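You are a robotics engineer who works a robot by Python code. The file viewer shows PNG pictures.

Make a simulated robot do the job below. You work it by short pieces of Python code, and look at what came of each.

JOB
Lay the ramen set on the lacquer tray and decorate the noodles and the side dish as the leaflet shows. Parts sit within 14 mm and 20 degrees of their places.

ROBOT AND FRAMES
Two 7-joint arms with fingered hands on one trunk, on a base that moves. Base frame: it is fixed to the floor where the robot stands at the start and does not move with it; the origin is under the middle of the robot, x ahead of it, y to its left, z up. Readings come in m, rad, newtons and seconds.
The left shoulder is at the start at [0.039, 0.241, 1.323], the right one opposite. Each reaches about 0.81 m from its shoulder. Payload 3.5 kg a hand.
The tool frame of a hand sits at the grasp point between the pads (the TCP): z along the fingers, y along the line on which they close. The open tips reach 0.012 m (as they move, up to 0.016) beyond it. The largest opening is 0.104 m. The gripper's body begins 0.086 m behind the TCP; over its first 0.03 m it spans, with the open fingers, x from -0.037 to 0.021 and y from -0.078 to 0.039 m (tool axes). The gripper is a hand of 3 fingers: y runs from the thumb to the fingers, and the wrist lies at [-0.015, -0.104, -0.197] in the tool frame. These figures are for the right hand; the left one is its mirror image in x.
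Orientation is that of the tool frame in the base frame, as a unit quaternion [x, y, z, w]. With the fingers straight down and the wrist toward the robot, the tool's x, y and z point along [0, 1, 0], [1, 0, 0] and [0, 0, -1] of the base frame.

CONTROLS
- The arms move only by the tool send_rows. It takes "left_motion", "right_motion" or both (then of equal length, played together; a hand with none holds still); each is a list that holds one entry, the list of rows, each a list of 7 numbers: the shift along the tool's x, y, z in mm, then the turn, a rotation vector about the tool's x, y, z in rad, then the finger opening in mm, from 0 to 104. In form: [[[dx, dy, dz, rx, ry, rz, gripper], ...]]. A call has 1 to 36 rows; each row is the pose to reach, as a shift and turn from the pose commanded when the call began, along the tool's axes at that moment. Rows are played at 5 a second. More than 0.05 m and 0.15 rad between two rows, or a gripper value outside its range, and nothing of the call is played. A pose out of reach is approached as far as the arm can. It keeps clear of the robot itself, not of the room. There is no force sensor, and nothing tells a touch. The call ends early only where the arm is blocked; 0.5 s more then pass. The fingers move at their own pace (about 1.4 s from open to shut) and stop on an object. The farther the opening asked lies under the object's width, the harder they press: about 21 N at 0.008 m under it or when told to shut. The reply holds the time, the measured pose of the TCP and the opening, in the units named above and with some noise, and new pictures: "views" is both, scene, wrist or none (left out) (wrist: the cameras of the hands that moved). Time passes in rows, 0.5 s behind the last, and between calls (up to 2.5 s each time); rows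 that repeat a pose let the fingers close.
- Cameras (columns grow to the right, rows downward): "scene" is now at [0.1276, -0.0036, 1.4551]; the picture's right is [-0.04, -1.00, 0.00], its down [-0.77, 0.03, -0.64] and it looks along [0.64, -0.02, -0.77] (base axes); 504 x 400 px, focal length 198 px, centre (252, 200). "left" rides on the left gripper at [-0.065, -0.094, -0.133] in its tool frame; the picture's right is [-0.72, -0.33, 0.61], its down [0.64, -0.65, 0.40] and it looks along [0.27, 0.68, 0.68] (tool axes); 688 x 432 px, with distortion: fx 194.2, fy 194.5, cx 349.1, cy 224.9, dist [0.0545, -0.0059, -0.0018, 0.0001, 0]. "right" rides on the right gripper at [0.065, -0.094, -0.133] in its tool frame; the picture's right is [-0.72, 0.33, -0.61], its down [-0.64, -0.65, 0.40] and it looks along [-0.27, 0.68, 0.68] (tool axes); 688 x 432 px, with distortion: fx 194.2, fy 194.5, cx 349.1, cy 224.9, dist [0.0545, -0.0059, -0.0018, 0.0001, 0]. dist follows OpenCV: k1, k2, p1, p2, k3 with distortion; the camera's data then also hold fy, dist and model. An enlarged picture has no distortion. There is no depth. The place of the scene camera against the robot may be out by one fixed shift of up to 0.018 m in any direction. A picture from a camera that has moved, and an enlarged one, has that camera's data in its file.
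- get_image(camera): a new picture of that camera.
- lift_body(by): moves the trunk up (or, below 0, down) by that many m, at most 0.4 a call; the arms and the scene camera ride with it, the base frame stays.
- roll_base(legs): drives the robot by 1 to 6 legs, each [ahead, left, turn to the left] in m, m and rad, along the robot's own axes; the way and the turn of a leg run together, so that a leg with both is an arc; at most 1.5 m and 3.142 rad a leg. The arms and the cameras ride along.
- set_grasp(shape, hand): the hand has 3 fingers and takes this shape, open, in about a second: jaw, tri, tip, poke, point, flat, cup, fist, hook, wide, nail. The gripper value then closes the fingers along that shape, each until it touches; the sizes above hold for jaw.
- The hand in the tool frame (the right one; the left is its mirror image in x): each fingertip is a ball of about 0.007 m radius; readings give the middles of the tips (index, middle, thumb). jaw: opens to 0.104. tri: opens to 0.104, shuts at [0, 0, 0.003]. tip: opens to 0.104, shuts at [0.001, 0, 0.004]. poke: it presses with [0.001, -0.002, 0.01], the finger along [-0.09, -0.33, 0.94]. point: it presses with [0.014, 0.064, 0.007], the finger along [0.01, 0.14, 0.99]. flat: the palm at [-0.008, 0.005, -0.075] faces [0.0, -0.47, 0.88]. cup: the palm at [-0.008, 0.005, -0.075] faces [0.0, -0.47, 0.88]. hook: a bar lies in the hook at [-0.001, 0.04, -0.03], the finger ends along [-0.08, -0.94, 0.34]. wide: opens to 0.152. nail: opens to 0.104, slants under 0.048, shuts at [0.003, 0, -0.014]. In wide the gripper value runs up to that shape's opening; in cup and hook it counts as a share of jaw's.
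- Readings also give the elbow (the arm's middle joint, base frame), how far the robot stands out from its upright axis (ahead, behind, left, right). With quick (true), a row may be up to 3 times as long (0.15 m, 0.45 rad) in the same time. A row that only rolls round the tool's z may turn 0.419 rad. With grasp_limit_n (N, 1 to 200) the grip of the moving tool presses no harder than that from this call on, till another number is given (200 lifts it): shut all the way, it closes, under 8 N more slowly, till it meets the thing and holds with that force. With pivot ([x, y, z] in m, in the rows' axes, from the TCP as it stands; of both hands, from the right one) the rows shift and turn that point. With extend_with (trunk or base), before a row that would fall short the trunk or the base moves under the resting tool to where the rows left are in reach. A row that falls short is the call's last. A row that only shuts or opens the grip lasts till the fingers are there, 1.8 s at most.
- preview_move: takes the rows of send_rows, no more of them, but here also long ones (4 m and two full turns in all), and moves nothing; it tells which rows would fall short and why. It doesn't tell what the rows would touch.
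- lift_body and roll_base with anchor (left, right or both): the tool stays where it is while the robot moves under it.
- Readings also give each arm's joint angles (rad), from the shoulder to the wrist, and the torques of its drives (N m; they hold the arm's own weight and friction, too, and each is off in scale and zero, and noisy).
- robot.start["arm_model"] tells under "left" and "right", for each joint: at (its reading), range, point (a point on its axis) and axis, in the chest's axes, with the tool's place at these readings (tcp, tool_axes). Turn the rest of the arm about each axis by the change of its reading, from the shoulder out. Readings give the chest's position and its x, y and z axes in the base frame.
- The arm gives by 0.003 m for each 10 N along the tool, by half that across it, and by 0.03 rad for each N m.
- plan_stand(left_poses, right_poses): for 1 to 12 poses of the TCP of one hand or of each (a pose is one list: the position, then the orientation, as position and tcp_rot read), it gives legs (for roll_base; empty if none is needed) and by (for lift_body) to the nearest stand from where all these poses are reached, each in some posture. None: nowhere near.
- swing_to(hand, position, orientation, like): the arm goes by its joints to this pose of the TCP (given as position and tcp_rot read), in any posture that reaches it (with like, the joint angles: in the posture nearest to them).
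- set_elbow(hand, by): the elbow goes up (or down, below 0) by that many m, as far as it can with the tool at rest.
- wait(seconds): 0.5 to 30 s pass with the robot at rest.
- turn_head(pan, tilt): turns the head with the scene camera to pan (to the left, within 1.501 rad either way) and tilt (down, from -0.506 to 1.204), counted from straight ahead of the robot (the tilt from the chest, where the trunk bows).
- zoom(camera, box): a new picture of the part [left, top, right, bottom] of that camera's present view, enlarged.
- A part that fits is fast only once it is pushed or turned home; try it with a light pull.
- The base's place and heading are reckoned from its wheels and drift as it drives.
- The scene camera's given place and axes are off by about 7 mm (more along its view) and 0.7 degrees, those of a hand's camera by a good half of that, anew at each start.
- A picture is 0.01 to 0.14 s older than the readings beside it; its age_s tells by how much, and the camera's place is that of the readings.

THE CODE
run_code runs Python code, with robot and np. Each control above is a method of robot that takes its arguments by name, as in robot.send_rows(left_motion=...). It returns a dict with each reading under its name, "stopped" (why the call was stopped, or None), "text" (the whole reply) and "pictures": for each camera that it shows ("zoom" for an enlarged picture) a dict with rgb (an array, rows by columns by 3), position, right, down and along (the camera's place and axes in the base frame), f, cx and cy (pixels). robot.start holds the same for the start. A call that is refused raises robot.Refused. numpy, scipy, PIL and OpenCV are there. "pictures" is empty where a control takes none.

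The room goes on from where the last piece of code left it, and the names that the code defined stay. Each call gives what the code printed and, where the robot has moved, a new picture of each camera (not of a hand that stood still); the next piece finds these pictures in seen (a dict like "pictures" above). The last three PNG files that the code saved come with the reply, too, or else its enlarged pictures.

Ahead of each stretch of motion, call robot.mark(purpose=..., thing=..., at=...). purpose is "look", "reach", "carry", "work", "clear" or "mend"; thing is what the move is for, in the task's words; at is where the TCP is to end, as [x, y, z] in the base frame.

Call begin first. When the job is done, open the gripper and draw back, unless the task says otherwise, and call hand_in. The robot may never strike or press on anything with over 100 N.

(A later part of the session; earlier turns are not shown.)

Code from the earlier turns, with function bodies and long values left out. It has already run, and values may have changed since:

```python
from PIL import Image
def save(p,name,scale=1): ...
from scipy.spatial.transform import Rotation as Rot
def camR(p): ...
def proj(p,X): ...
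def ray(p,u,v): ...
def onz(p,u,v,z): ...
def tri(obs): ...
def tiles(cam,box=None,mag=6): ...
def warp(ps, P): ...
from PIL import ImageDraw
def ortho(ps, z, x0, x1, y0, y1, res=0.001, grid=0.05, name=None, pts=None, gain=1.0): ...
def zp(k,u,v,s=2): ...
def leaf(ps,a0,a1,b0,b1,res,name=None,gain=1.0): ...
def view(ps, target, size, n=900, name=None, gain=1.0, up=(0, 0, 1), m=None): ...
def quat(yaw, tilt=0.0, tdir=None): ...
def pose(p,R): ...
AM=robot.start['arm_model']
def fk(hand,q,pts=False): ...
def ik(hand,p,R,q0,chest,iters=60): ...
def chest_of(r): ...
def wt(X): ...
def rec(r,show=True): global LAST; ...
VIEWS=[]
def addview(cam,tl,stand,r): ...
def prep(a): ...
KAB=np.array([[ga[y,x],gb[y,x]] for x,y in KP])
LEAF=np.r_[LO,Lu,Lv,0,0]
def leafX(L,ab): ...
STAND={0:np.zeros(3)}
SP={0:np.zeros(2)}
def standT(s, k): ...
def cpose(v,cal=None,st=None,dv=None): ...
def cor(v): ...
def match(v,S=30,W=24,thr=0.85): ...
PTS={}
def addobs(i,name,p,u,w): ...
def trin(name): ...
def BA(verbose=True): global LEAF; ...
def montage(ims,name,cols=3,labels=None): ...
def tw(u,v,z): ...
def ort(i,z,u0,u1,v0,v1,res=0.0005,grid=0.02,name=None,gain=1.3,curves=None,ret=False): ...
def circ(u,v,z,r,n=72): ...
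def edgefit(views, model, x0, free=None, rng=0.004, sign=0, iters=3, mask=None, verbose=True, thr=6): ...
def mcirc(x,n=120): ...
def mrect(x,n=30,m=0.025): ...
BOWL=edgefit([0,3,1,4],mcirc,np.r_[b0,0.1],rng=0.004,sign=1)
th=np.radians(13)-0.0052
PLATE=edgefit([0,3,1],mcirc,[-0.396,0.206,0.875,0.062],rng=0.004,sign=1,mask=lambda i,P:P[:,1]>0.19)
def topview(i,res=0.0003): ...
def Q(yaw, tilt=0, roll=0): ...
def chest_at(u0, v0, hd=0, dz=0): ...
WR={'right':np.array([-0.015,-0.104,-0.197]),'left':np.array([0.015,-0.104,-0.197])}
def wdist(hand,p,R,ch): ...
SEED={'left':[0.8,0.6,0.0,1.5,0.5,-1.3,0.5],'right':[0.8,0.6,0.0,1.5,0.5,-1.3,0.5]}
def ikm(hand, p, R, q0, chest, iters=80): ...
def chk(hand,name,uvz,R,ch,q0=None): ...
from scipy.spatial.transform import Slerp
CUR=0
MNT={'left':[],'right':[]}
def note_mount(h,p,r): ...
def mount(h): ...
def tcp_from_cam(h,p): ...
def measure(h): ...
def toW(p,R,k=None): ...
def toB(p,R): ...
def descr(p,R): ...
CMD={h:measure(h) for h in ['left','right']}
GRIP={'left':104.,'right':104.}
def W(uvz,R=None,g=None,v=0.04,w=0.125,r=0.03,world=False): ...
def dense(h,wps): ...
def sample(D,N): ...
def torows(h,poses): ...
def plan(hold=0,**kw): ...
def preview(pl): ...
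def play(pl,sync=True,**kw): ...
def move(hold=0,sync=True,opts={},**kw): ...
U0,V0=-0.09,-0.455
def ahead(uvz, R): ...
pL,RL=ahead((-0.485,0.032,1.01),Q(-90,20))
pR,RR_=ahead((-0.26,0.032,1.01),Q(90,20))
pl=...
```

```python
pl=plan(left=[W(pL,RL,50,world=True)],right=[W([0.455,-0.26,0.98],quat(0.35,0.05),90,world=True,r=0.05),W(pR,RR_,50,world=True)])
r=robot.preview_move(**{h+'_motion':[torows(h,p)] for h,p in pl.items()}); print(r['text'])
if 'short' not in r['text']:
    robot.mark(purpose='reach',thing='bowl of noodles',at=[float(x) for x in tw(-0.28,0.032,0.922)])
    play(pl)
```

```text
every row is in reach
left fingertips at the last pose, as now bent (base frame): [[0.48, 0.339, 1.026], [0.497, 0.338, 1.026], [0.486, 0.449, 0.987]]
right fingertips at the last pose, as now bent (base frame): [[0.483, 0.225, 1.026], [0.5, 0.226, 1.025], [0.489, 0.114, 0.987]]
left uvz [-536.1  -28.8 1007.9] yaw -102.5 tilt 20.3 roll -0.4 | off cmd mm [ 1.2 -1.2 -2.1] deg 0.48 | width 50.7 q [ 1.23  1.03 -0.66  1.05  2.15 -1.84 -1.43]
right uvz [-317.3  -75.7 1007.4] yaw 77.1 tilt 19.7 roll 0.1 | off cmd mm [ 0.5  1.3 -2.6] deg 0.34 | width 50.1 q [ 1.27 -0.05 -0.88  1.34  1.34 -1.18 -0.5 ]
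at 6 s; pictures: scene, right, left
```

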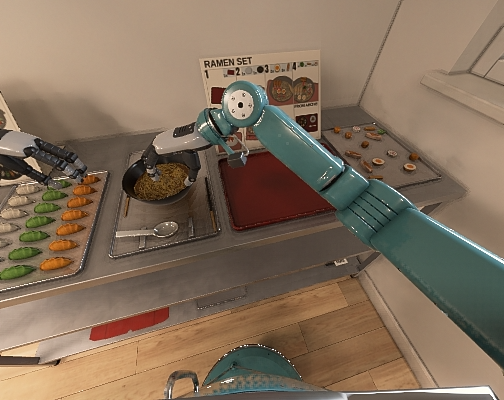

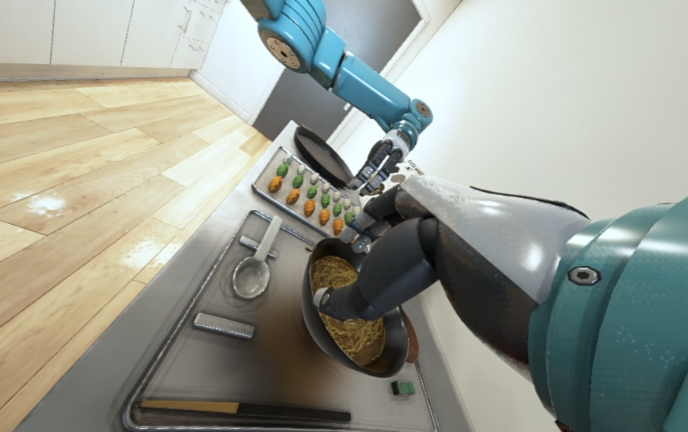

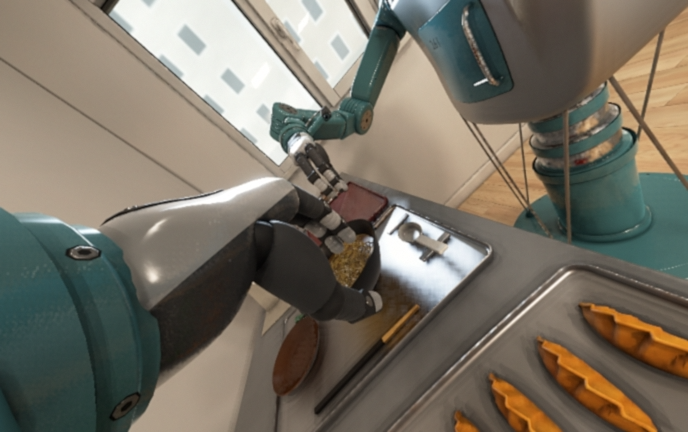

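```python
def capture(cam,regions,mag=6,leafl=False):
    # regions: list of (u0,u1,v0,v1,z) in the table frame
    p=robot.get_image(camera=cam)['pictures'][cam]; H,Wd=p['rgb'].shape[:2]
    v=dict(cam=cam,tiles=[p],stand=CUR); pc=cor(v)[0]; X=[]
    for u0,u1,v0,v1,z in regions:
        A,B=np.meshgrid(np.linspace(u0,u1,25),np.linspace(v0,v1,25)); X.append(tw(A,B,z).reshape(-1,3))
    if leafl: X.append(leafX(LEAF,KAB))
    X=np.concatenate(X); c=(X-pc['position'])@camR(pc).T; X=X[(c[:,2]>0.01)&(np.hypot(c[:,0],c[:,1])<2.3*c[:,2])]
    uv=proj(pc,X); uv=uv[(uv[:,0]>0)&(uv[:,0]<Wd)&(uv[:,1]>0)&(uv[:,1]<H)]
    if not len(uv): print('not in view'); return None
    w,h=Wd/mag,H/mag; sx,sy=w*.8,h*.8; lo=uv.min(0); ext=uv.max(0)-lo
    lo=lo-(np.ceil((ext+1e-3)/[sx,sy])*[sx,sy]-ext)/2
    cells=sorted({(int((a-lo[0])//sx),int((b-lo[1])//sy)) for a,b in uv}); tl=[]
    for i,j in cells:
        x=min(max(lo[0]+(i+.5)*sx-w/2,0),Wd-w); y=min(max(lo[1]+(j+.5)*sy-h/2,0),H-h)
        tl.append(robot.zoom(camera=cam,box=[float(x),float(y),float(x+w),float(y+h)])['pictures']['zoom'])
    i=addview(cam,tl,CUR,LAST); VIEWS[i]['native']=p; print('view',i,cam,len(tl),'tiles'); return i
LT=(-0.52,-0.23,-0.16,0.28,0.855)
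iR=capture('right',[LT,(-0.47,-0.27,-0.07,0.13,0.936)],mag=4); iL=capture('left',[LT,(-0.47,-0.27,-0.07,0.13,0.936)],mag=4)
ims=[ort(i,0.856,-0.54,-0.22,-0.17,0.29,res=0.0005) for i in (iL,iR,1)]
montage(ims,'a.png',3)
view(cor(iL),tw(-0.396,0.205,0.865),0.2,1000,'b.png',1.5,m=700)
view(cor(iR),tw(-0.42,-0.09,0.865),0.2,1000,'c.png',1.3,m=700);
```

```text
view 6 right 8 tiles
view 7 left 6 tiles
at 6 s; pictures: a.png, b.png, c.png
```

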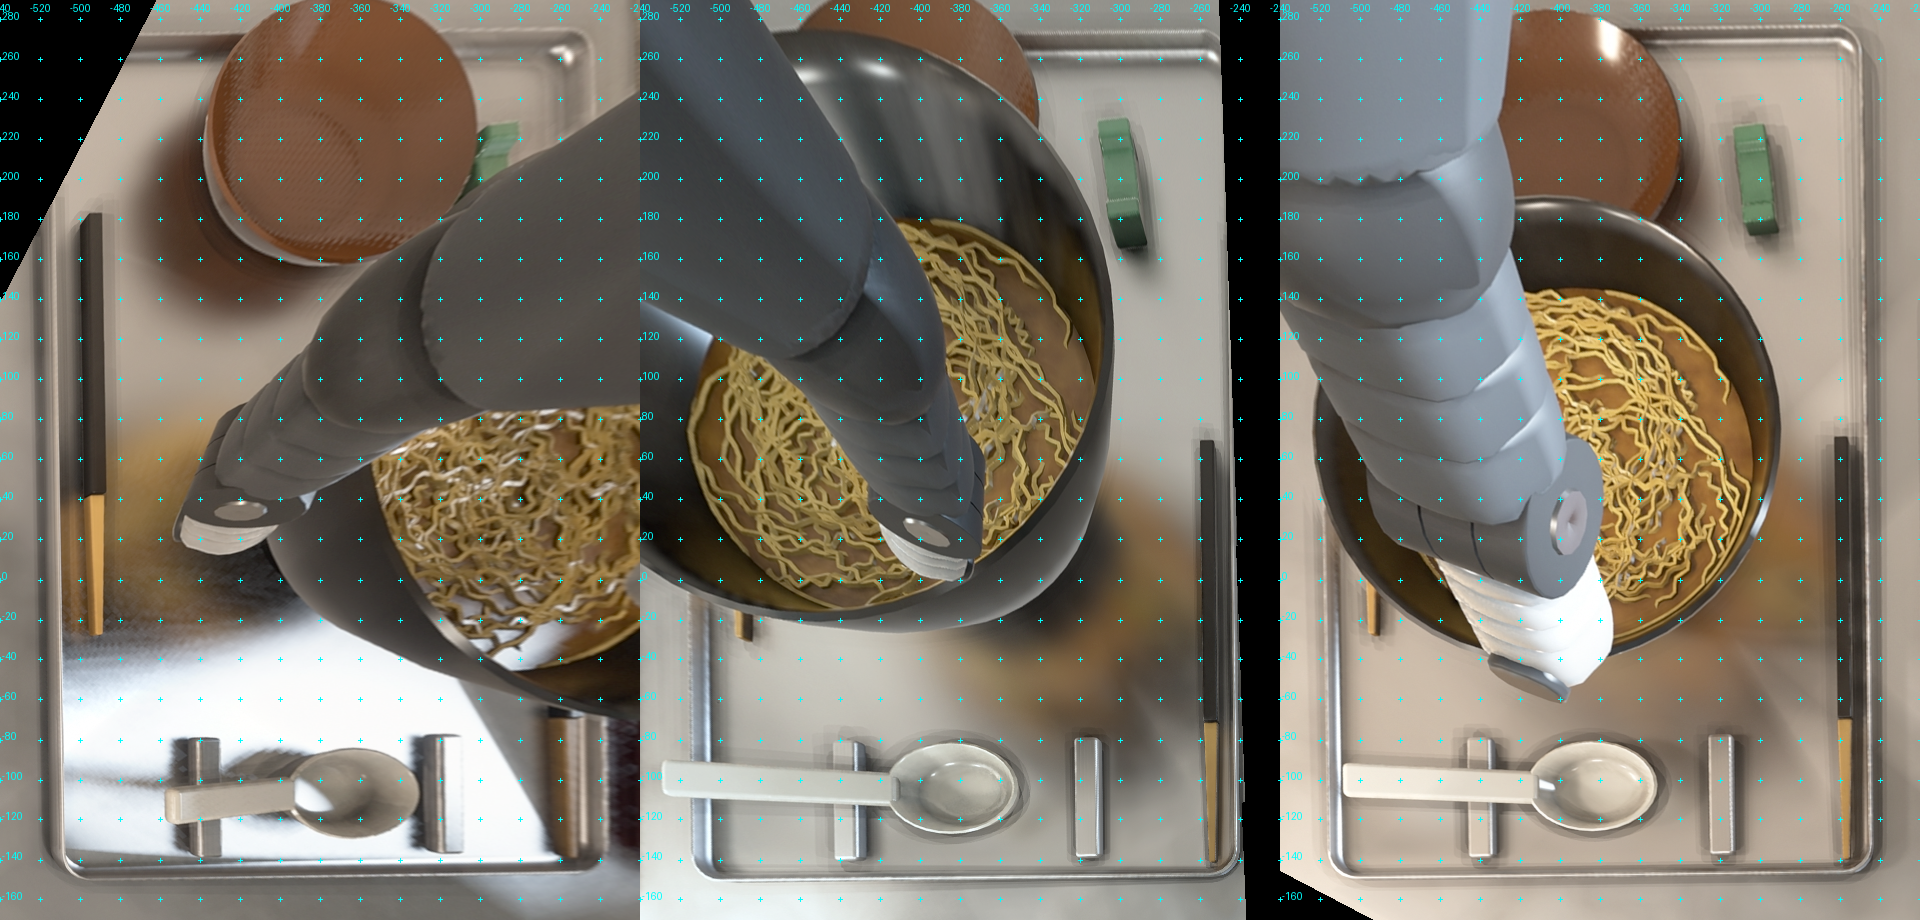

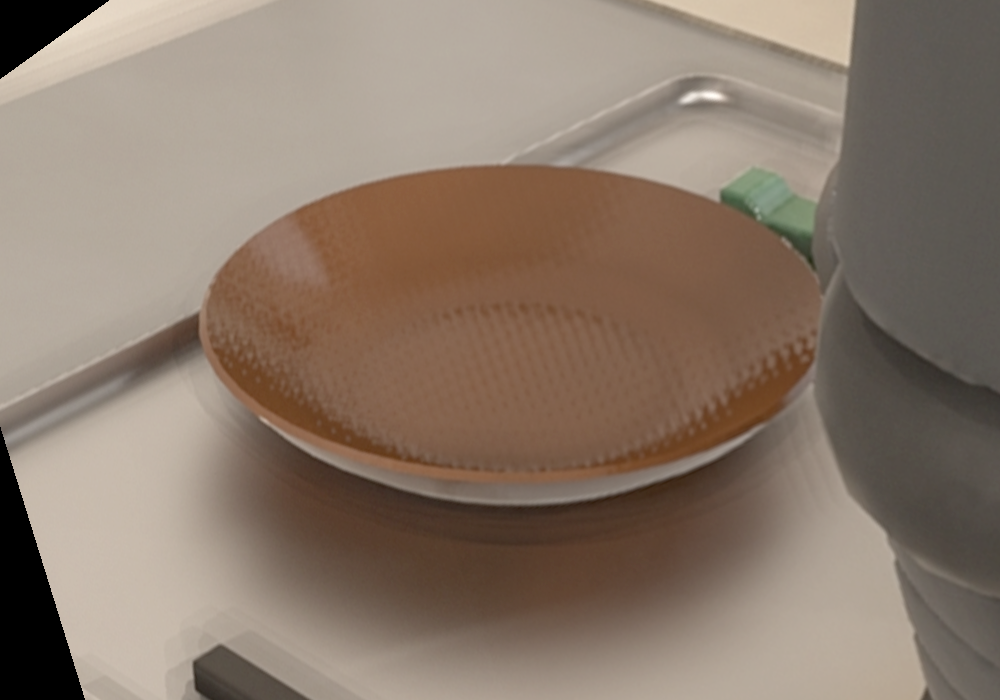

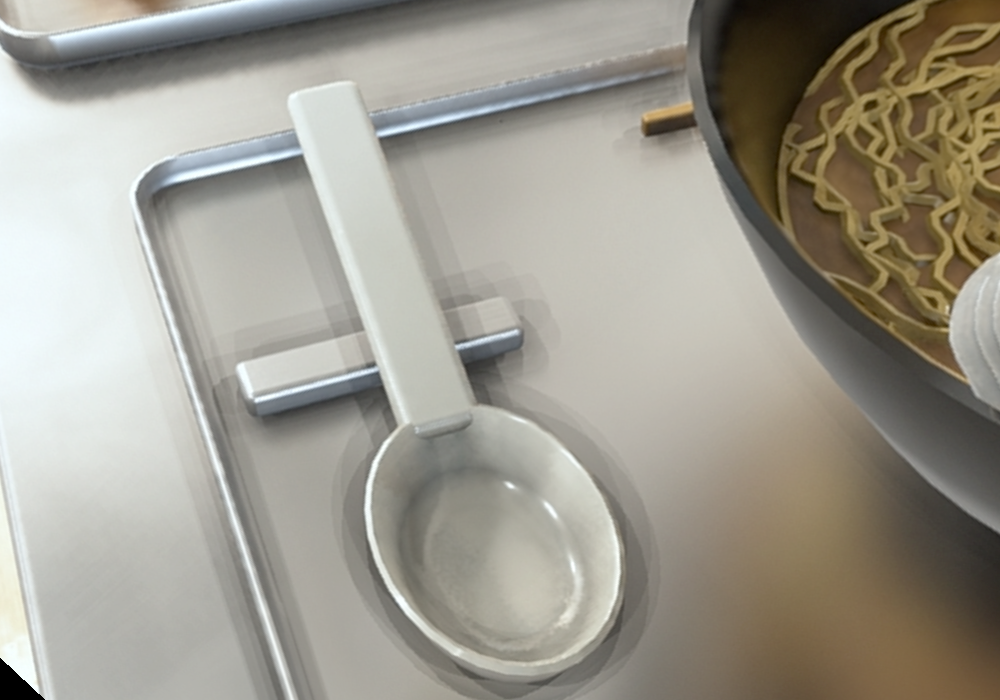

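```python
def crops(marks,views,half=0.011,res=0.0001,name='a.png',gain=1.4):
    ims=[];lab=[]
    for n,(u,v,z) in marks.items():
        for i in views:
            a=ort(i,z,u-half,u+half,v-half,v+half,res=res,ret=True,gain=gain); im=Image.fromarray(a); d=ImageDraw.Draw(im); c=a.shape[0]/2
            d.line([c-4,c,c+4,c],fill=(255,0,255)); d.line([c,c-4,c,c+4],fill=(255,0,255)); ims.append(np.array(im)); lab.append('%s v%d'%(n,i))
    montage(ims,name,len(views),lab)
MK={'cl':(-0.493,0.042,0.856),'cr':(-0.257,-0.070,0.856),'tl':(-0.492,-0.027,0.855),'br':(-0.259,0.070,0.856),'b1':(-0.318,-0.079,0.858),'b2':(-0.438,-0.137,0.858)}
crops(MK,[0,3,1,4,2,6,7])
```

```text
at 6 s; pictures: a.png
```

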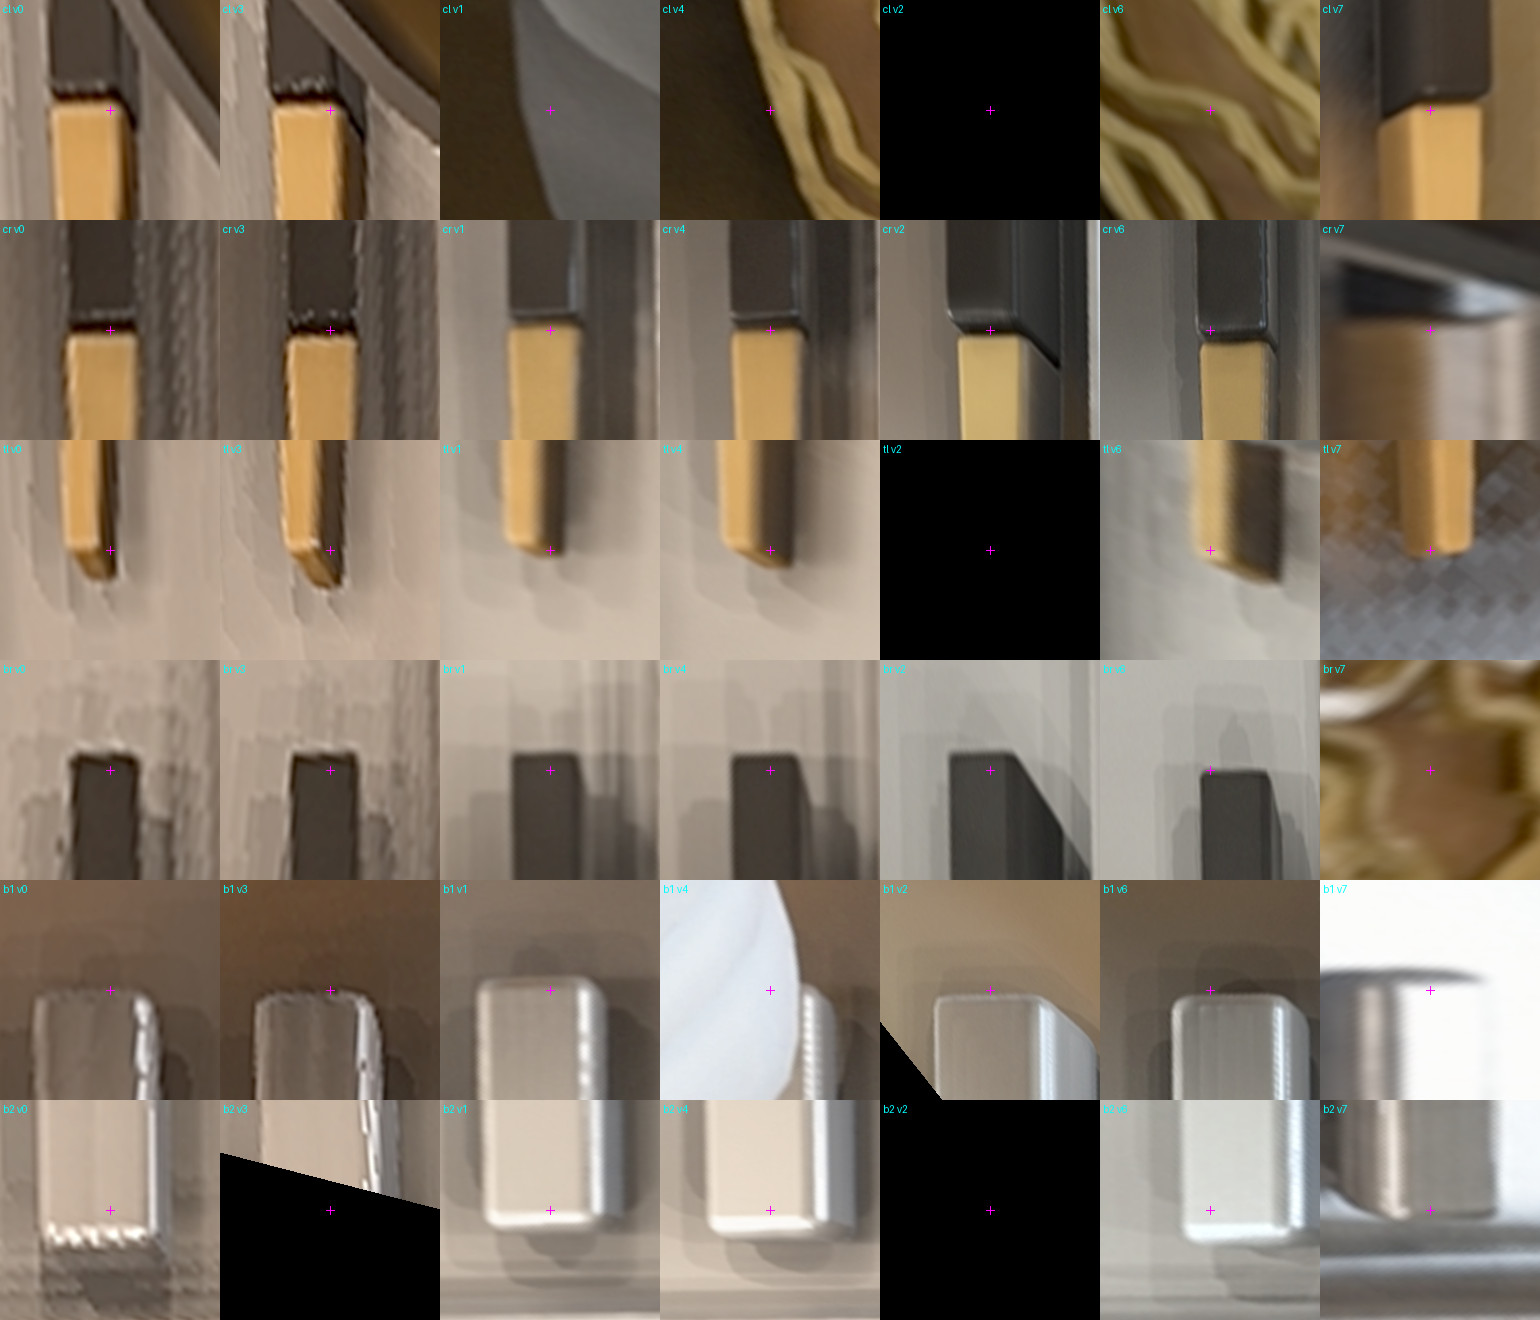

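```python
def clicks(marks,views,cl,half=0.011,res=0.0001):
    n=int(round(2*half/res)); names=list(marks); todo=[]
    for x,y in cl:
        nm=names[int(y//n)]; i=views[int(x//n)]; u,v,z=marks[nm]
        X=tw(u-half+(x%n)*res,v+half-(y%n)*res,z); o,R=cpose(VIEWS[i]); d=R.T@(X-o); d/=np.linalg.norm(d)
        VIEWS[i]['obs']=[a for a in VIEWS[i]['obs'] if a[0]!=nm]+[(nm,d)]
clicks(MK,[0,3,1,4,2,6,7],[(86,103),(306,103),(1449,103),(102,336),(322,338),(543,328),(766,331),(990,335),(1235,342),(81,546),(301,546),(519,544),(737,549),(1209,552),(1455,550),(105,754),(324,754),(545,752),(764,754),(982,752),(1234,770),(92,992),(313,993),(534,978),(988,996),(1228,996),(96,1234),(540,1218),(765,1223),(1237,1231),(1447,1215)])
BA(2)
for n in PTS: print(n,wt(PTS[n]))
BOWL=edgefit([0,3,1,4,6,7],mcirc,BOWL,rng=0.004,sign=1)
PLATE=edgefit([0,3,1,7],mcirc,PLATE,rng=0.004,sign=0,mask=lambda i,P:P[:,1]>0.19)
tg=tw(U0,V0,0); print(tg, th)
```

```text
rms 0.4360725748342167 it 2 leaf [ 0.7659  0.1098  0.8472  0.2291 -0.9976  0.0009  0.4899  0.131   0.879   0.029  -0.0577] [0.0013 0.0011 0.0021]
scene [-0.0109 -0.0031 -0.0189 -0.0003 -0.002  -0.0059] [0.002  0.0026 0.0022 0.0028 0.0025 0.0022]
left [ 0.0009  0.0005  0.0009 -0.0008  0.0018 -0.0034] [0.0015 0.0014 0.0014 0.002  0.0022 0.0019]
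right [ 0.0017  0.0003  0.0024  0.0035 -0.0009  0.0067] [0.0016 0.0012 0.0011 0.0023 0.0018 0.0016]
{}
scene [-0.0002 -0.0002  0.0003 -0.0002 -0.     -0.0001]
left [ 0.0003 -0.0002  0.0005 -0.0006 -0.0004 -0.0003]
right [-0.0002 -0.0002  0.0006 -0.0003  0.     -0.0007]
scene [-0.0001  0.0001 -0.0008  0.0001 -0.0001 -0.0002]
left [ 0.      0.0002 -0.0002  0.0005  0.0005 -0.0002]
right [ 0.0004  0.0004 -0.0006  0.0001  0.0003  0.0013]
right [-0.0001 -0.0002  0.0001  0.0003 -0.0004 -0.0002]
left [-0.0003  0.0001 -0.0003  0.      0.      0.0003]
b1 [0.4852 0.1696 0.8573]
b2 [0.4006 0.2725 0.8578]
br [0.6433 0.1435 0.8574]
cl [0.5638 0.3661 0.857 ]
cr [0.5068 0.1109 0.8562]
tl [0.4963 0.3501 0.8569]
b1 [-0.3179 -0.0789  0.8573]
b2 [-0.4368 -0.1388  0.8578]
br [-0.2577  0.0696  0.8574]
cl [-0.4923  0.041   0.857 ]
cr [-0.2558 -0.0708  0.8562]
tl [-0.4914 -0.0284  0.8569]
[-0.3702  0.0302  0.9369  0.0989] [118, 115, 81, 76, 83, 47] med res mm 0.16
[-0.3939  0.2034  0.8748  0.0624] [67, 64, 40, 58] med res mm 0.29
[ 0.1684 -0.1354  0.    ] 0.22169280275926284
at 6 s; pictures: none, as the robot has not moved
```

```python
def drive(u0,v0,hd=0):
    global CUR
    x,y,h=LAST['robot x, y, heading']; pw,Rw=toW(np.array([x,y,0]),Rot.from_euler('z',h)); hw=Rw.as_euler('xyz')[2]
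    d=Rot.from_euler('z',-hw).apply(tw(u0,v0,0)-pw)[:2]; t=th+np.radians(hd)-hw
    M=np.eye(2) if abs(t)<1e-4 else np.array([[np.sin(t),-(1-np.cos(t))],[1-np.cos(t),np.sin(t)]])/t
    a=np.linalg.solve(M,d); r=rec(robot.roll_base(legs=[[float(a[0]),float(a[1]),float(t)]]))
    old=CUR; CUR=max(STAND)+1; SP[CUR]=np.array(r['robot x, y, heading'][:2])
    q,_=toW(np.r_[SP[CUR],0],Rot.identity(),old); STAND[CUR]=np.r_[q[:2]-SP[CUR],STAND[old][2]]
    for hh in CMD: CMD[hh]=measure(hh)
    return r
robot.mark(purpose='reach',thing='bowl of noodles',at=[float(x) for x in tw(-0.28,0.032,0.922)])
r=drive(U0,V0)
```

```text
time_s: 8.1
left_position: [0.5565, 0.361, 1.0095]
left_tcp_rot: [0.978, 0.113, 0.017, 0.173]
left_width: 0.0498
left_shape: jaw
left_fingertips: [[-0.006, 0.0323, 0.0046], [0.0106, 0.032, 0.0049], [0.0004, -0.0329, 0.0024]]
left_joint angles: [1.23, 1.037, -0.663, 1.051, 2.147, -1.845, -1.428]
left_joint torques: [10.82, 5.81, 4.93, 1.83, 0.75, 0.01, 0.02]
left_elbow: [0.2923, 0.4005, 1.1023]
right_position: [0.609, 0.1419, 1.0082]
right_tcp_rot: [-0.11, 0.979, 0.17, -0.019]
right_width: 0.0501
right_shape: jaw
right_fingertips: [[0.006, 0.0316, 0.0037], [-0.0113, 0.0317, 0.0042], [0.0006, -0.0336, 0.0025]]
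right_joint angles: [1.269, -0.047, -0.878, 1.347, 1.342, -1.183, -0.497]
right_joint torques: [12.49, -1.96, 4.65, 3.42, 0.51, 0.69, 0.04]
right_elbow: [0.5626, -0.2509, 1.0434]
trunk travel left (down, up): [-0.259, 0.495]
robot x, y, heading: [0.1733, -0.1335, 0.225]
stands out: [0.551, 0.24, 0.612, 0.303]
chest position: [0.2295, -0.1183, 1.1645]
chest axes: [[0.9613, 0.2222, -0.163], [-0.2252, 0.9743, 0.0001], [0.1589, 0.0367, 0.9866]]
head pan, tilt: [-0.038, 0.88]
at 8 s; pictures: scene, right, left
```

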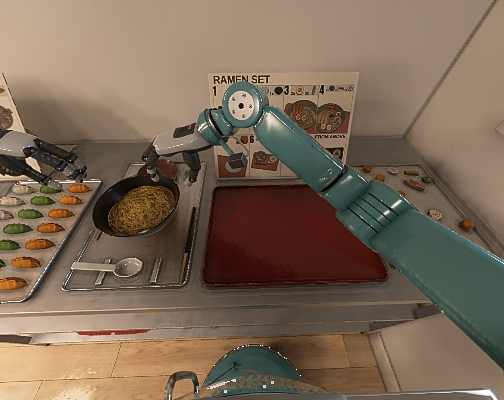

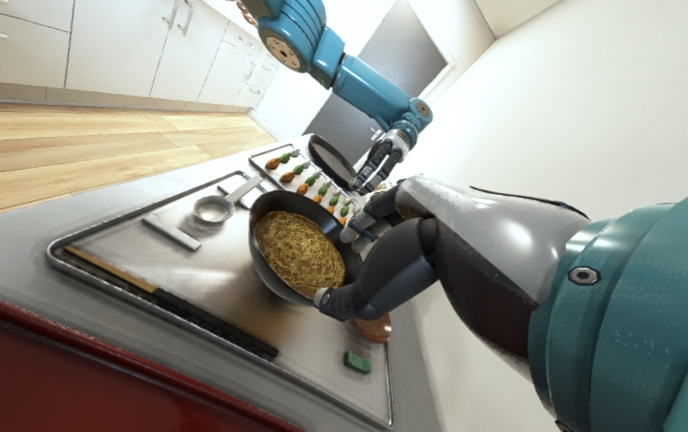

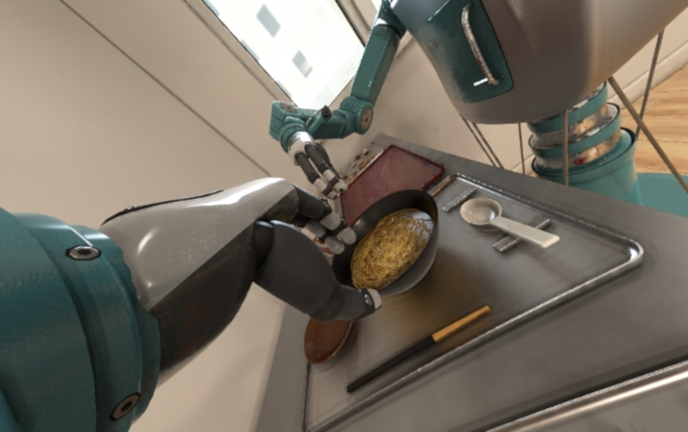

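```python
iS=capture('scene',[LT,(-0.22,0.22,-0.16,0.16,0.86)],leafl=True)
iR=capture('right',[LT,(-0.47,-0.27,-0.07,0.13,0.936)],mag=4); iL=capture('left',[LT,(-0.47,-0.27,-0.07,0.13,0.936)],mag=4)
print(match(iS,S=60,thr=0.8)); BA(False); print(match(iS)); BA()
MK={n:tuple(wt(PTS[n])) for n in ['cl','cr','tl','br','b1','b2']}
crops(MK,[iS,iR,iL])
```

```text
view 8 scene 23 tiles
view 9 right 11 tiles
view 10 left 10 tiles
50
47
rms 0.4348076307918288 it 1 leaf [ 0.7658  0.1098  0.8472  0.2291 -0.9975  0.0009  0.49    0.131   0.879   0.029  -0.0577] [0.0013 0.0011 0.0021]
scene [-0.0109 -0.0032 -0.0189 -0.0004 -0.0019 -0.0059] [0.002  0.0024 0.0021 0.0027 0.0024 0.0021]
left [ 0.0009  0.0005  0.0009 -0.0009  0.0018 -0.0034] [0.0015 0.0014 0.0014 0.002  0.0022 0.0019]
right [ 0.0017  0.0003  0.0024  0.0035 -0.0009  0.0067] [0.0016 0.0012 0.0011 0.0023 0.0018 0.0016]
{1: array([-0.0003,  0.0012, -0.0013])}
at 8 s; pictures: a.png
```

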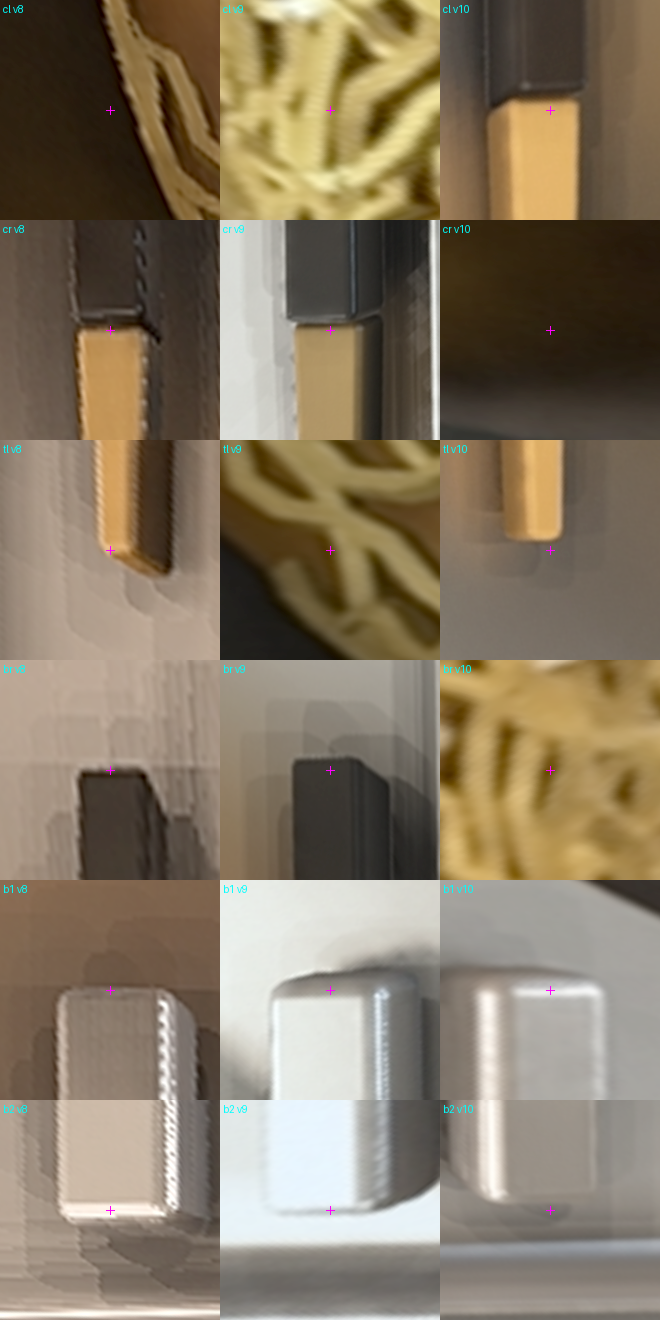

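```python
clicks(MK,[iS,iR,iL],[(545,97),(111,328),(326,324),(114,551),(544,539),(111,770),(324,758),(112,987),(325,986),(549,981),(113,1209),(319,1211),(546,1200)])
BA()
BOWL=edgefit([8,9,10],mcirc,BOWL,rng=0.003,sign=0)
bu,bv,bz,br=BOWL
rg=0.0908; zg=bz-0.0135
gL=np.array([bu-rg,bv,zg]); gR=np.array([bu+rg,bv,zg]); up=lambda s,d:np.array([s*np.sin(np.radians(25)),0,np.cos(np.radians(25))])*d
pl=plan(left=[W(gL+up(-1,0.04),Q(-90,25),40,v=0.025),W(gL,None,32,v=0.014)],right=[W(gR+up(1,0.04),Q(90,25),40,v=0.025),W(gR,None,32,v=0.014)])
r=robot.preview_move(**{h+'_motion':[torows(h,p)] for h,p in pl.items()}); print(r['text'])
if 'short' not in r['text']:
    robot.mark(purpose='reach',thing='bowl of noodles',at=[float(x) for x in tw(*gR)])
    play(pl,sync=False)
    print(gL,gR)
    iR=capture('right',[(-0.31,-0.25,0.0,0.06,0.925)],mag=3); iL=capture('left',[(-0.49,-0.43,0.0,0.06,0.925)],mag=3)
    view(cor(iR),tw(*gR),0.12,700,'a.png',1.4); view(cor(iL),tw(*gL),0.12,700,'b.png',1.4)
```

```text
rms 0.43025188235058237 it 1 leaf [ 0.766   0.1098  0.8472  0.2294 -0.9979  0.0004  0.4903  0.1307  0.8793  0.0289 -0.0578] [0.001  0.0009 0.002 ]
scene [-0.0104 -0.0037 -0.019  -0.0008 -0.0026 -0.0059] [0.0016 0.0021 0.002  0.0022 0.0022 0.002 ]
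left [ 0.0011  0.0002  0.0007 -0.0013  0.0014 -0.0033] [0.0014 0.0013 0.0013 0.0018 0.0019 0.0018]
right [ 0.0016  0.0005  0.0025  0.0033 -0.0008  0.0071] [0.0016 0.0011 0.001  0.0021 0.0017 0.0016]
{1: array([-0.0012,  0.0009, -0.0018])}
[-0.37    0.0302  0.9372  0.0989] [118, 87, 89] med res mm 0.22
every row is in reach
left fingertips at the last pose, as now bent (base frame): [[0.562, 0.301, 0.935], [0.579, 0.305, 0.935], [0.555, 0.361, 0.908]]
right fingertips at the last pose, as now bent (base frame): [[0.588, 0.184, 0.934], [0.605, 0.188, 0.934], [0.607, 0.127, 0.907]]
left uvz [-460.5   32.1  924.2] yaw -89.8 tilt 25.1 roll 0.1 | off cmd mm [0.3 1.8 0.6] deg 0.29 | width 32.1 q [ 1.    0.99 -0.63  1.06  2.19 -1.7  -1.58]
right uvz [-279.9   29.5  923.2] yaw 90.0 tilt 25.0 roll -0.3 | off cmd mm [-0.7 -0.8 -0.5] deg 0.27 | width 32.0 q [ 1.1  -0.02 -0.96  1.3   1.38 -0.96 -0.69]
[-0.4608  0.0302  0.9237] [-0.2792  0.0302  0.9237]
view 11 right 1 tiles
view 12 left 1 tiles
at 10 s; pictures: scene, right, left, a.png, b.png
```

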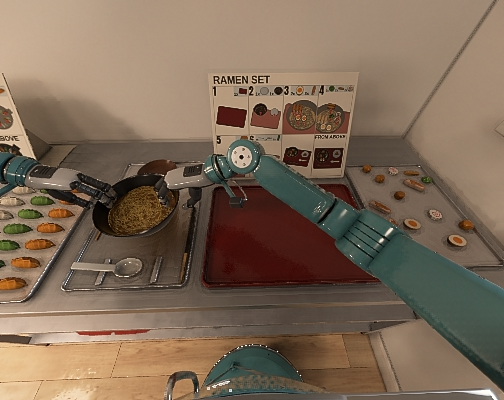

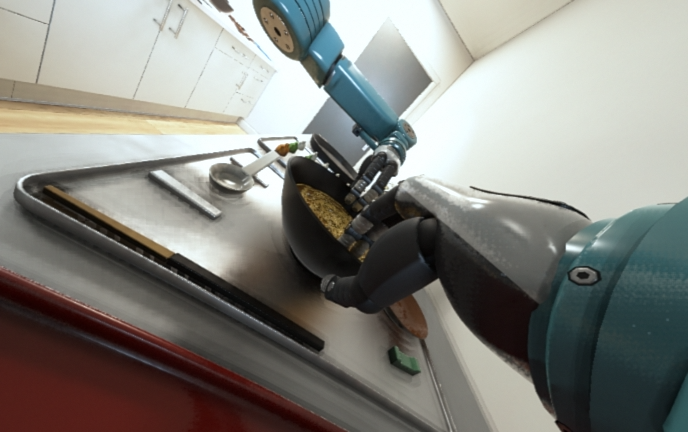

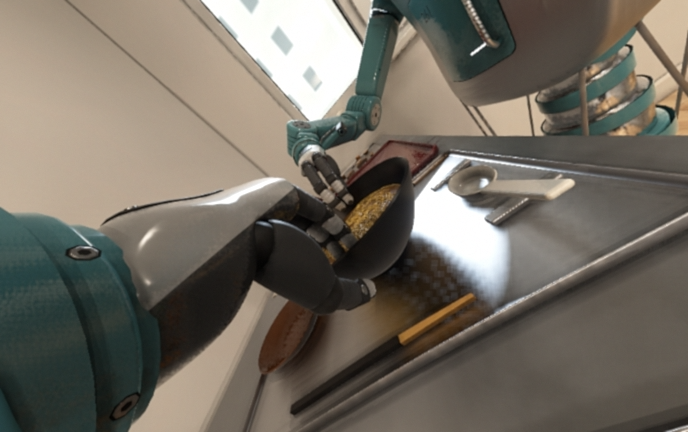

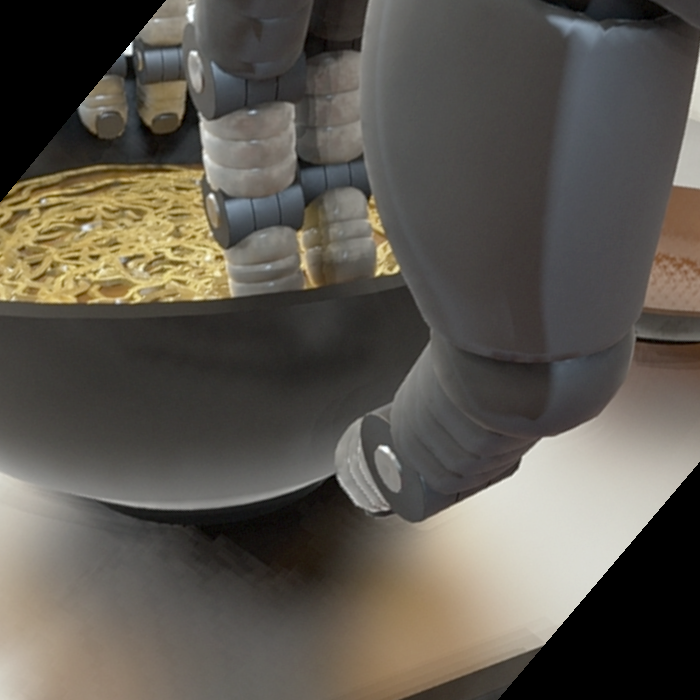

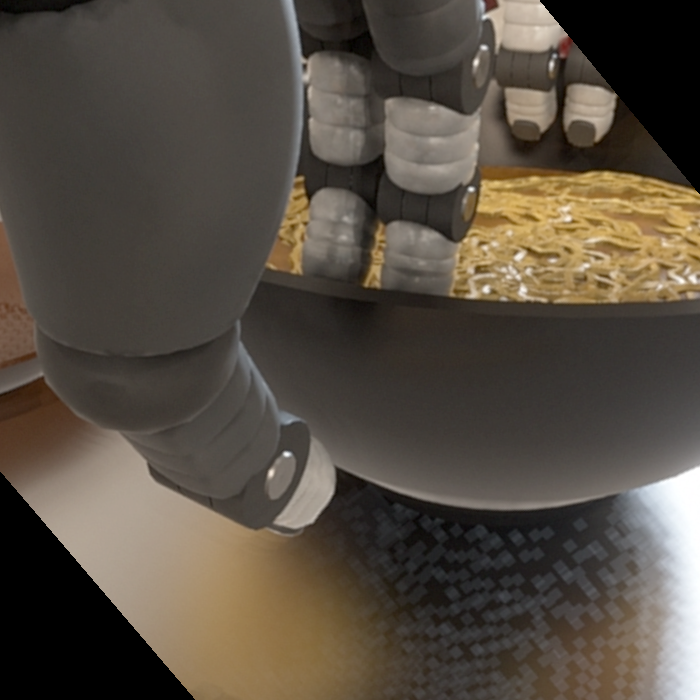

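```python
def grip(hold=1,opts={},**kw):
    pl={h:[toW(*CMD[h])+(float(g),)]*hold for h,g in kw.items()}; return play(pl,False,**opts)
tq0={h:np.array(LAST[h+'_joint torques']) for h in CMD}
r=grip(2,left=0,right=0)
for h in CMD: print(r[h+'_fingertips'],np.array(r[h+'_joint torques'])-tq0[h])
BT=np.array([-0.085,0.0342]); dB=np.r_[BT-BOWL[:2],0]
zz=np.array([0,0,1.])
def carry_wps(g): return [W(g+zz*0.045,v=0.012,r=0.018),W(g+dB+zz*0.045,v=0.025,r=0.018),W(g+dB+zz*0.012,v=0.012)]
pl=plan(left=carry_wps(gL),right=carry_wps(gR)); preview(pl)
print(np.ptp([a[0]-b[0] for a,b in zip(pl['left'],pl['right'])],axis=0))
```

```text
left uvz [-458.9   31.8  924.8] yaw -90.0 tilt 25.3 roll 0.2 | off cmd mm [1.9 1.6 1.1] deg 0.38 | width 2.8 q [ 0.99  0.99 -0.63  1.06  2.19 -1.7  -1.58]
right uvz [-279.5   29.8  925. ] yaw 90.0 tilt 25.2 roll -0.3 | off cmd mm [-0.3 -0.5  1.4] deg 0.35 | width 2.3 q [ 1.1  -0.02 -0.96  1.3   1.38 -0.96 -0.69]
[[-0.006, 0.0083, 0.0052], [0.0103, 0.0118, 0.0035], [-0.0007, -0.005, 0.0021]] [-0.65  1.68 -0.11 -1.16 -0.62 -0.22 -0.04]
[[0.0076, 0.0073, 0.0036], [-0.0109, 0.0081, 0.0046], [0.0021, -0.0081, 0.0021]] [-0.24  1.69 -0.46 -0.89 -0.2  -0.55 -0.12]
19 rows: every row is in reach
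left fingertips at the last pose, as now bent (base frame): [[0.625, 0.046, 0.937], [0.641, 0.047, 0.938], [0.627, 0.059, 0.933]]
right fingertips at the last pose, as now bent (base frame): [[0.658, -0.116, 0.935], [0.677, -0.111, 0.936], [0.667, -0.128, 0.931]]
[0. 0. 0.]
at 12 s; pictures: scene, right, left
```

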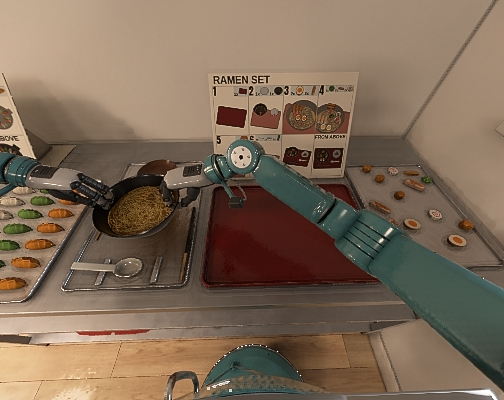

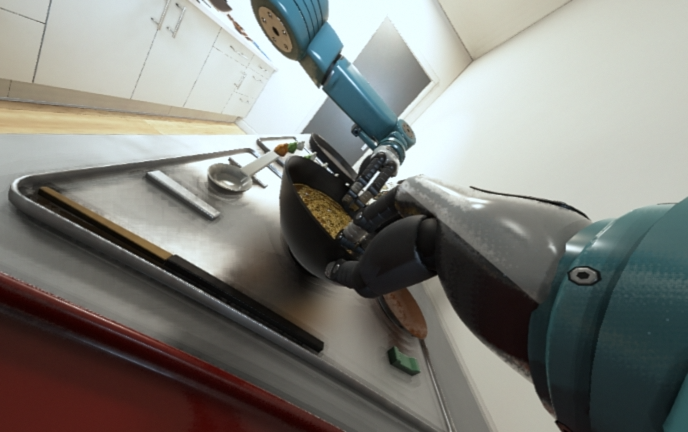

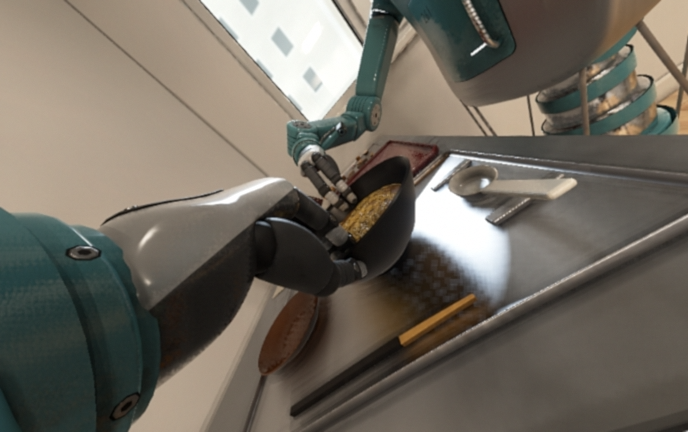

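```python
def mcirc5(x,n=120):
    P,N=mcirc(x,n); P[:,2]+=(P[:,0]-x[0])*x[4]+(P[:,1]-x[1])*x[5]; return P,N
def lookbowl(x0,hands=True,rng=0.005):
    reg=[(x0[0]-.11,x0[0]+.11,x0[1]-.11,x0[1]+.11,x0[2])]
    vs=[capture('scene',reg,mag=4)]+([capture(h,reg,mag=3) for h in ['left','right']] if hands else [])
    x=edgefit(vs[:1],mcirc,x0[:4],free=[0,1],rng=rng,sign=0,iters=4)
    return x,vs
x,vs=lookbowl(BOWL)
robot.mark(purpose='carry',thing='bowl of noodles',at=[float(a) for a in tw(*(gR+dB))])
r=move(sync=False,left=[W(gL+zz*0.035,v=0.01)],right=[W(gR+zz*0.035,v=0.01)])
for h in CMD: print(r[h+'_fingertips'],np.array(r[h+'_joint torques'])-tq0[h])
x,vs=lookbowl(BOWL+[0,0,0.034,0])
montage([ort(i,x[2],x[0]-.13,x[0]+.13,x[1]-.13,x[1]+.13,curves=[circ(*x)]) for i in vs],'a.png',3)
```

```text
view 13 scene 2 tiles
view 14 left 4 tiles
view 15 right 4 tiles
[-0.3691  0.0281  0.9372  0.0989] [104] med res mm 0.17
left uvz [-459.1   30.7  956.2] yaw -89.8 tilt 25.1 roll -0.1 | off cmd mm [ 1.7  0.4 -2.4] deg 0.19 | width 2.6 q [ 1.03  1.01 -0.61  1.12  2.2  -1.73 -1.5 ]
right uvz [-281.1   30.8  955.2] yaw 90.0 tilt 25.0 roll -0.1 | off cmd mm [-1.9  0.5 -3.5] deg 0.09 | width 1.8 q [ 1.15 -0.02 -0.94  1.34  1.37 -1.01 -0.62]
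[[-0.006, 0.0083, 0.0052], [0.0103, 0.0118, 0.0035], [-0.0009, -0.0063, 0.002]] [ 1.76  1.88  1.56 -1.23 -0.11 -0.12 -0.06]
[[0.0076, 0.0073, 0.0036], [-0.0109, 0.0081, 0.0046], [0.0009, -0.0077, 0.0022]] [ 1.97  0.84  1.31 -0.1  -0.01 -0.08 -0.03]
view 16 scene 2 tiles
view 17 left 4 tiles
view 18 right 4 tiles
[-0.3695  0.0313  0.9712  0.0989] [90] med res mm 0.52
at 14 s; pictures: scene, right, left, a.png
```

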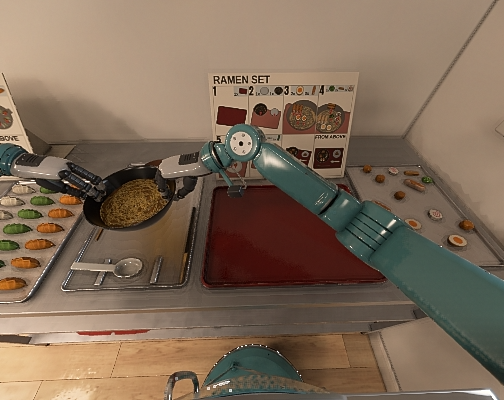

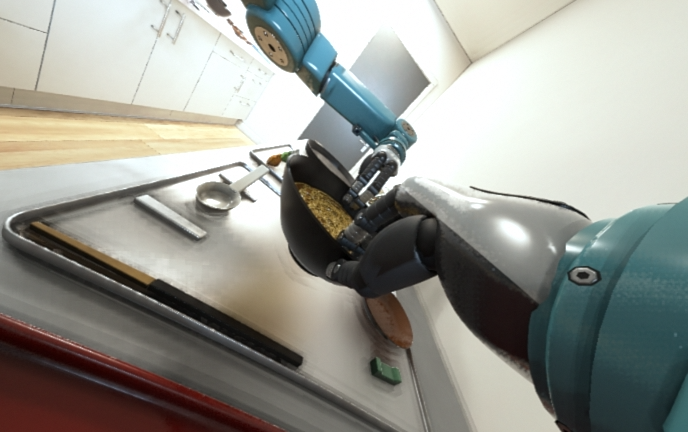

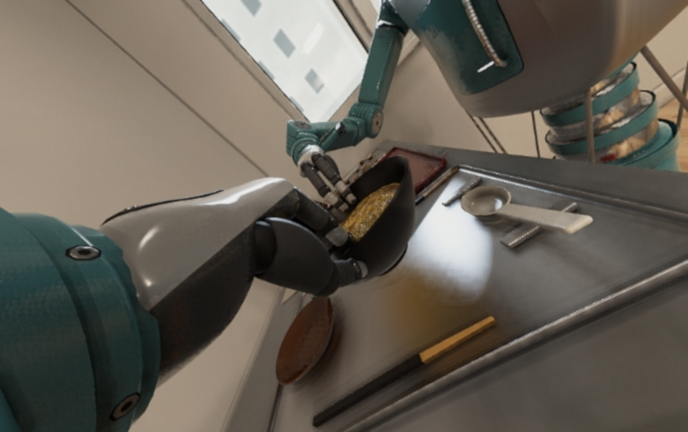

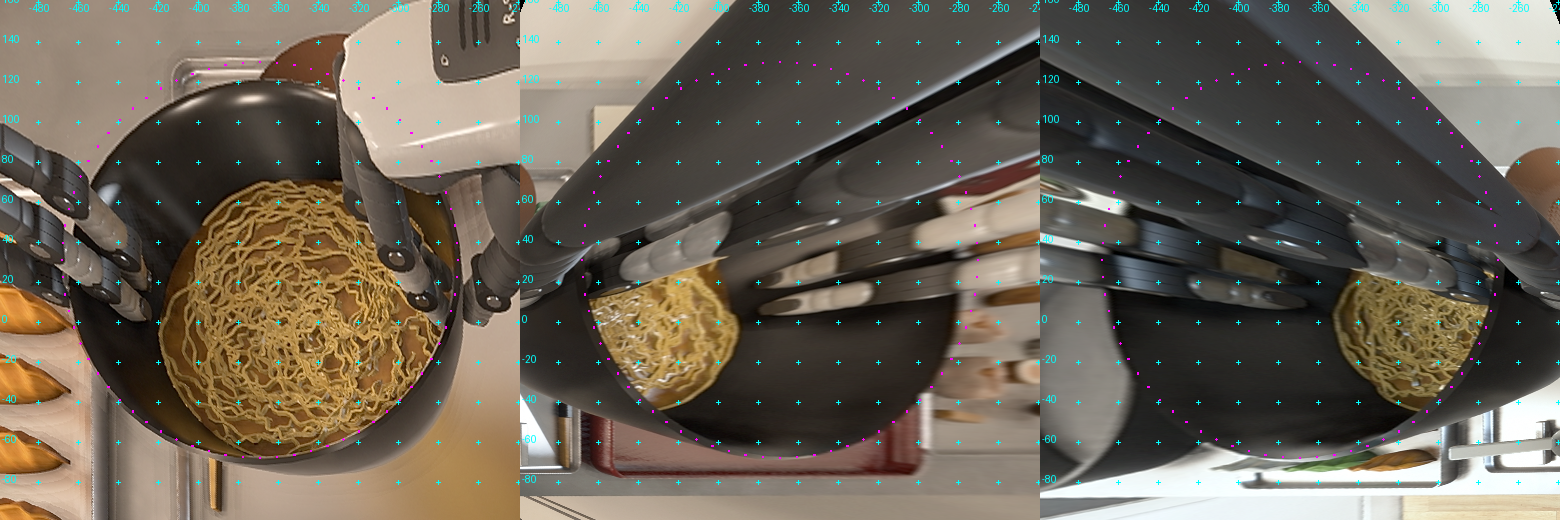

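```python
dB=np.r_[BT-[-0.3695,0.0285],0]
def carry_wps(g): return [W(g+dB*0.15+zz*0.047,v=0.018,r=0.02),W(g+dB+zz*0.047,v=0.025,r=0.02),W(g+dB+zz*0.016,v=0.01,r=0),W(g+dB+zz*0.002,v=0.005)]
r=move(sync=False,left=carry_wps(gL),right=carry_wps(gR))
for h in CMD: print(r[h+'_fingertips'],np.array(r[h+'_joint torques'])-tq0[h])
x,vs=lookbowl(np.r_[BT,BOWL[2]+0.001,BOWL[3]])
montage([ort(i,x[2],x[0]-.13,x[0]+.13,x[1]-.13,x[1]+.13,curves=[circ(*x)]) for i in vs],'a.png',3)
i1=capture('right',[(-0.14,-0.03,-0.02,0.09,0.855)],mag=3); view(cor(i1),tw(-0.085,0.034,0.87),0.2,900,'b.png',1.8,m=600);
```

```text
left uvz [-175.4   37.3  930. ] yaw -89.9 tilt 25.3 roll 0.2 | off cmd mm [0.9 1.3 4.4] deg 0.41 | width 2.1 q [ 1.02  0.68 -0.84  1.64  1.9  -1.12 -0.99]
right uvz [  5.4  36.  927.8] yaw 90.2 tilt 25.3 roll -0.4 | off cmd mm [0.1 0.1 2.2] deg 0.48 | width 1.5 q [ 0.88  0.63 -0.61  1.65  1.8  -1.27 -0.98]
[[-0.0028, 0.0072, 0.0025], [0.0109, 0.0097, 0.0042], [0.0012, -0.0065, 0.0011]] [-0.31 -3.75 -0.12 -0.92 -0.87  0.14 -0.16]
[[0.0028, 0.0061, 0.0036], [-0.0098, 0.0074, 0.0039], [0.0006, -0.007, 0.0021]] [-2.73  6.38 -0.89 -2.03 -0.57 -0.55 -0.06]
view 19 scene 2 tiles
view 20 left 4 tiles
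view 21 right 4 tiles
[-0.0843  0.0348  0.9382  0.0989] [102] med res mm 0.13
view 22 right 1 tiles
at 18 s; pictures: scene, right, left, a.png, b.png
```

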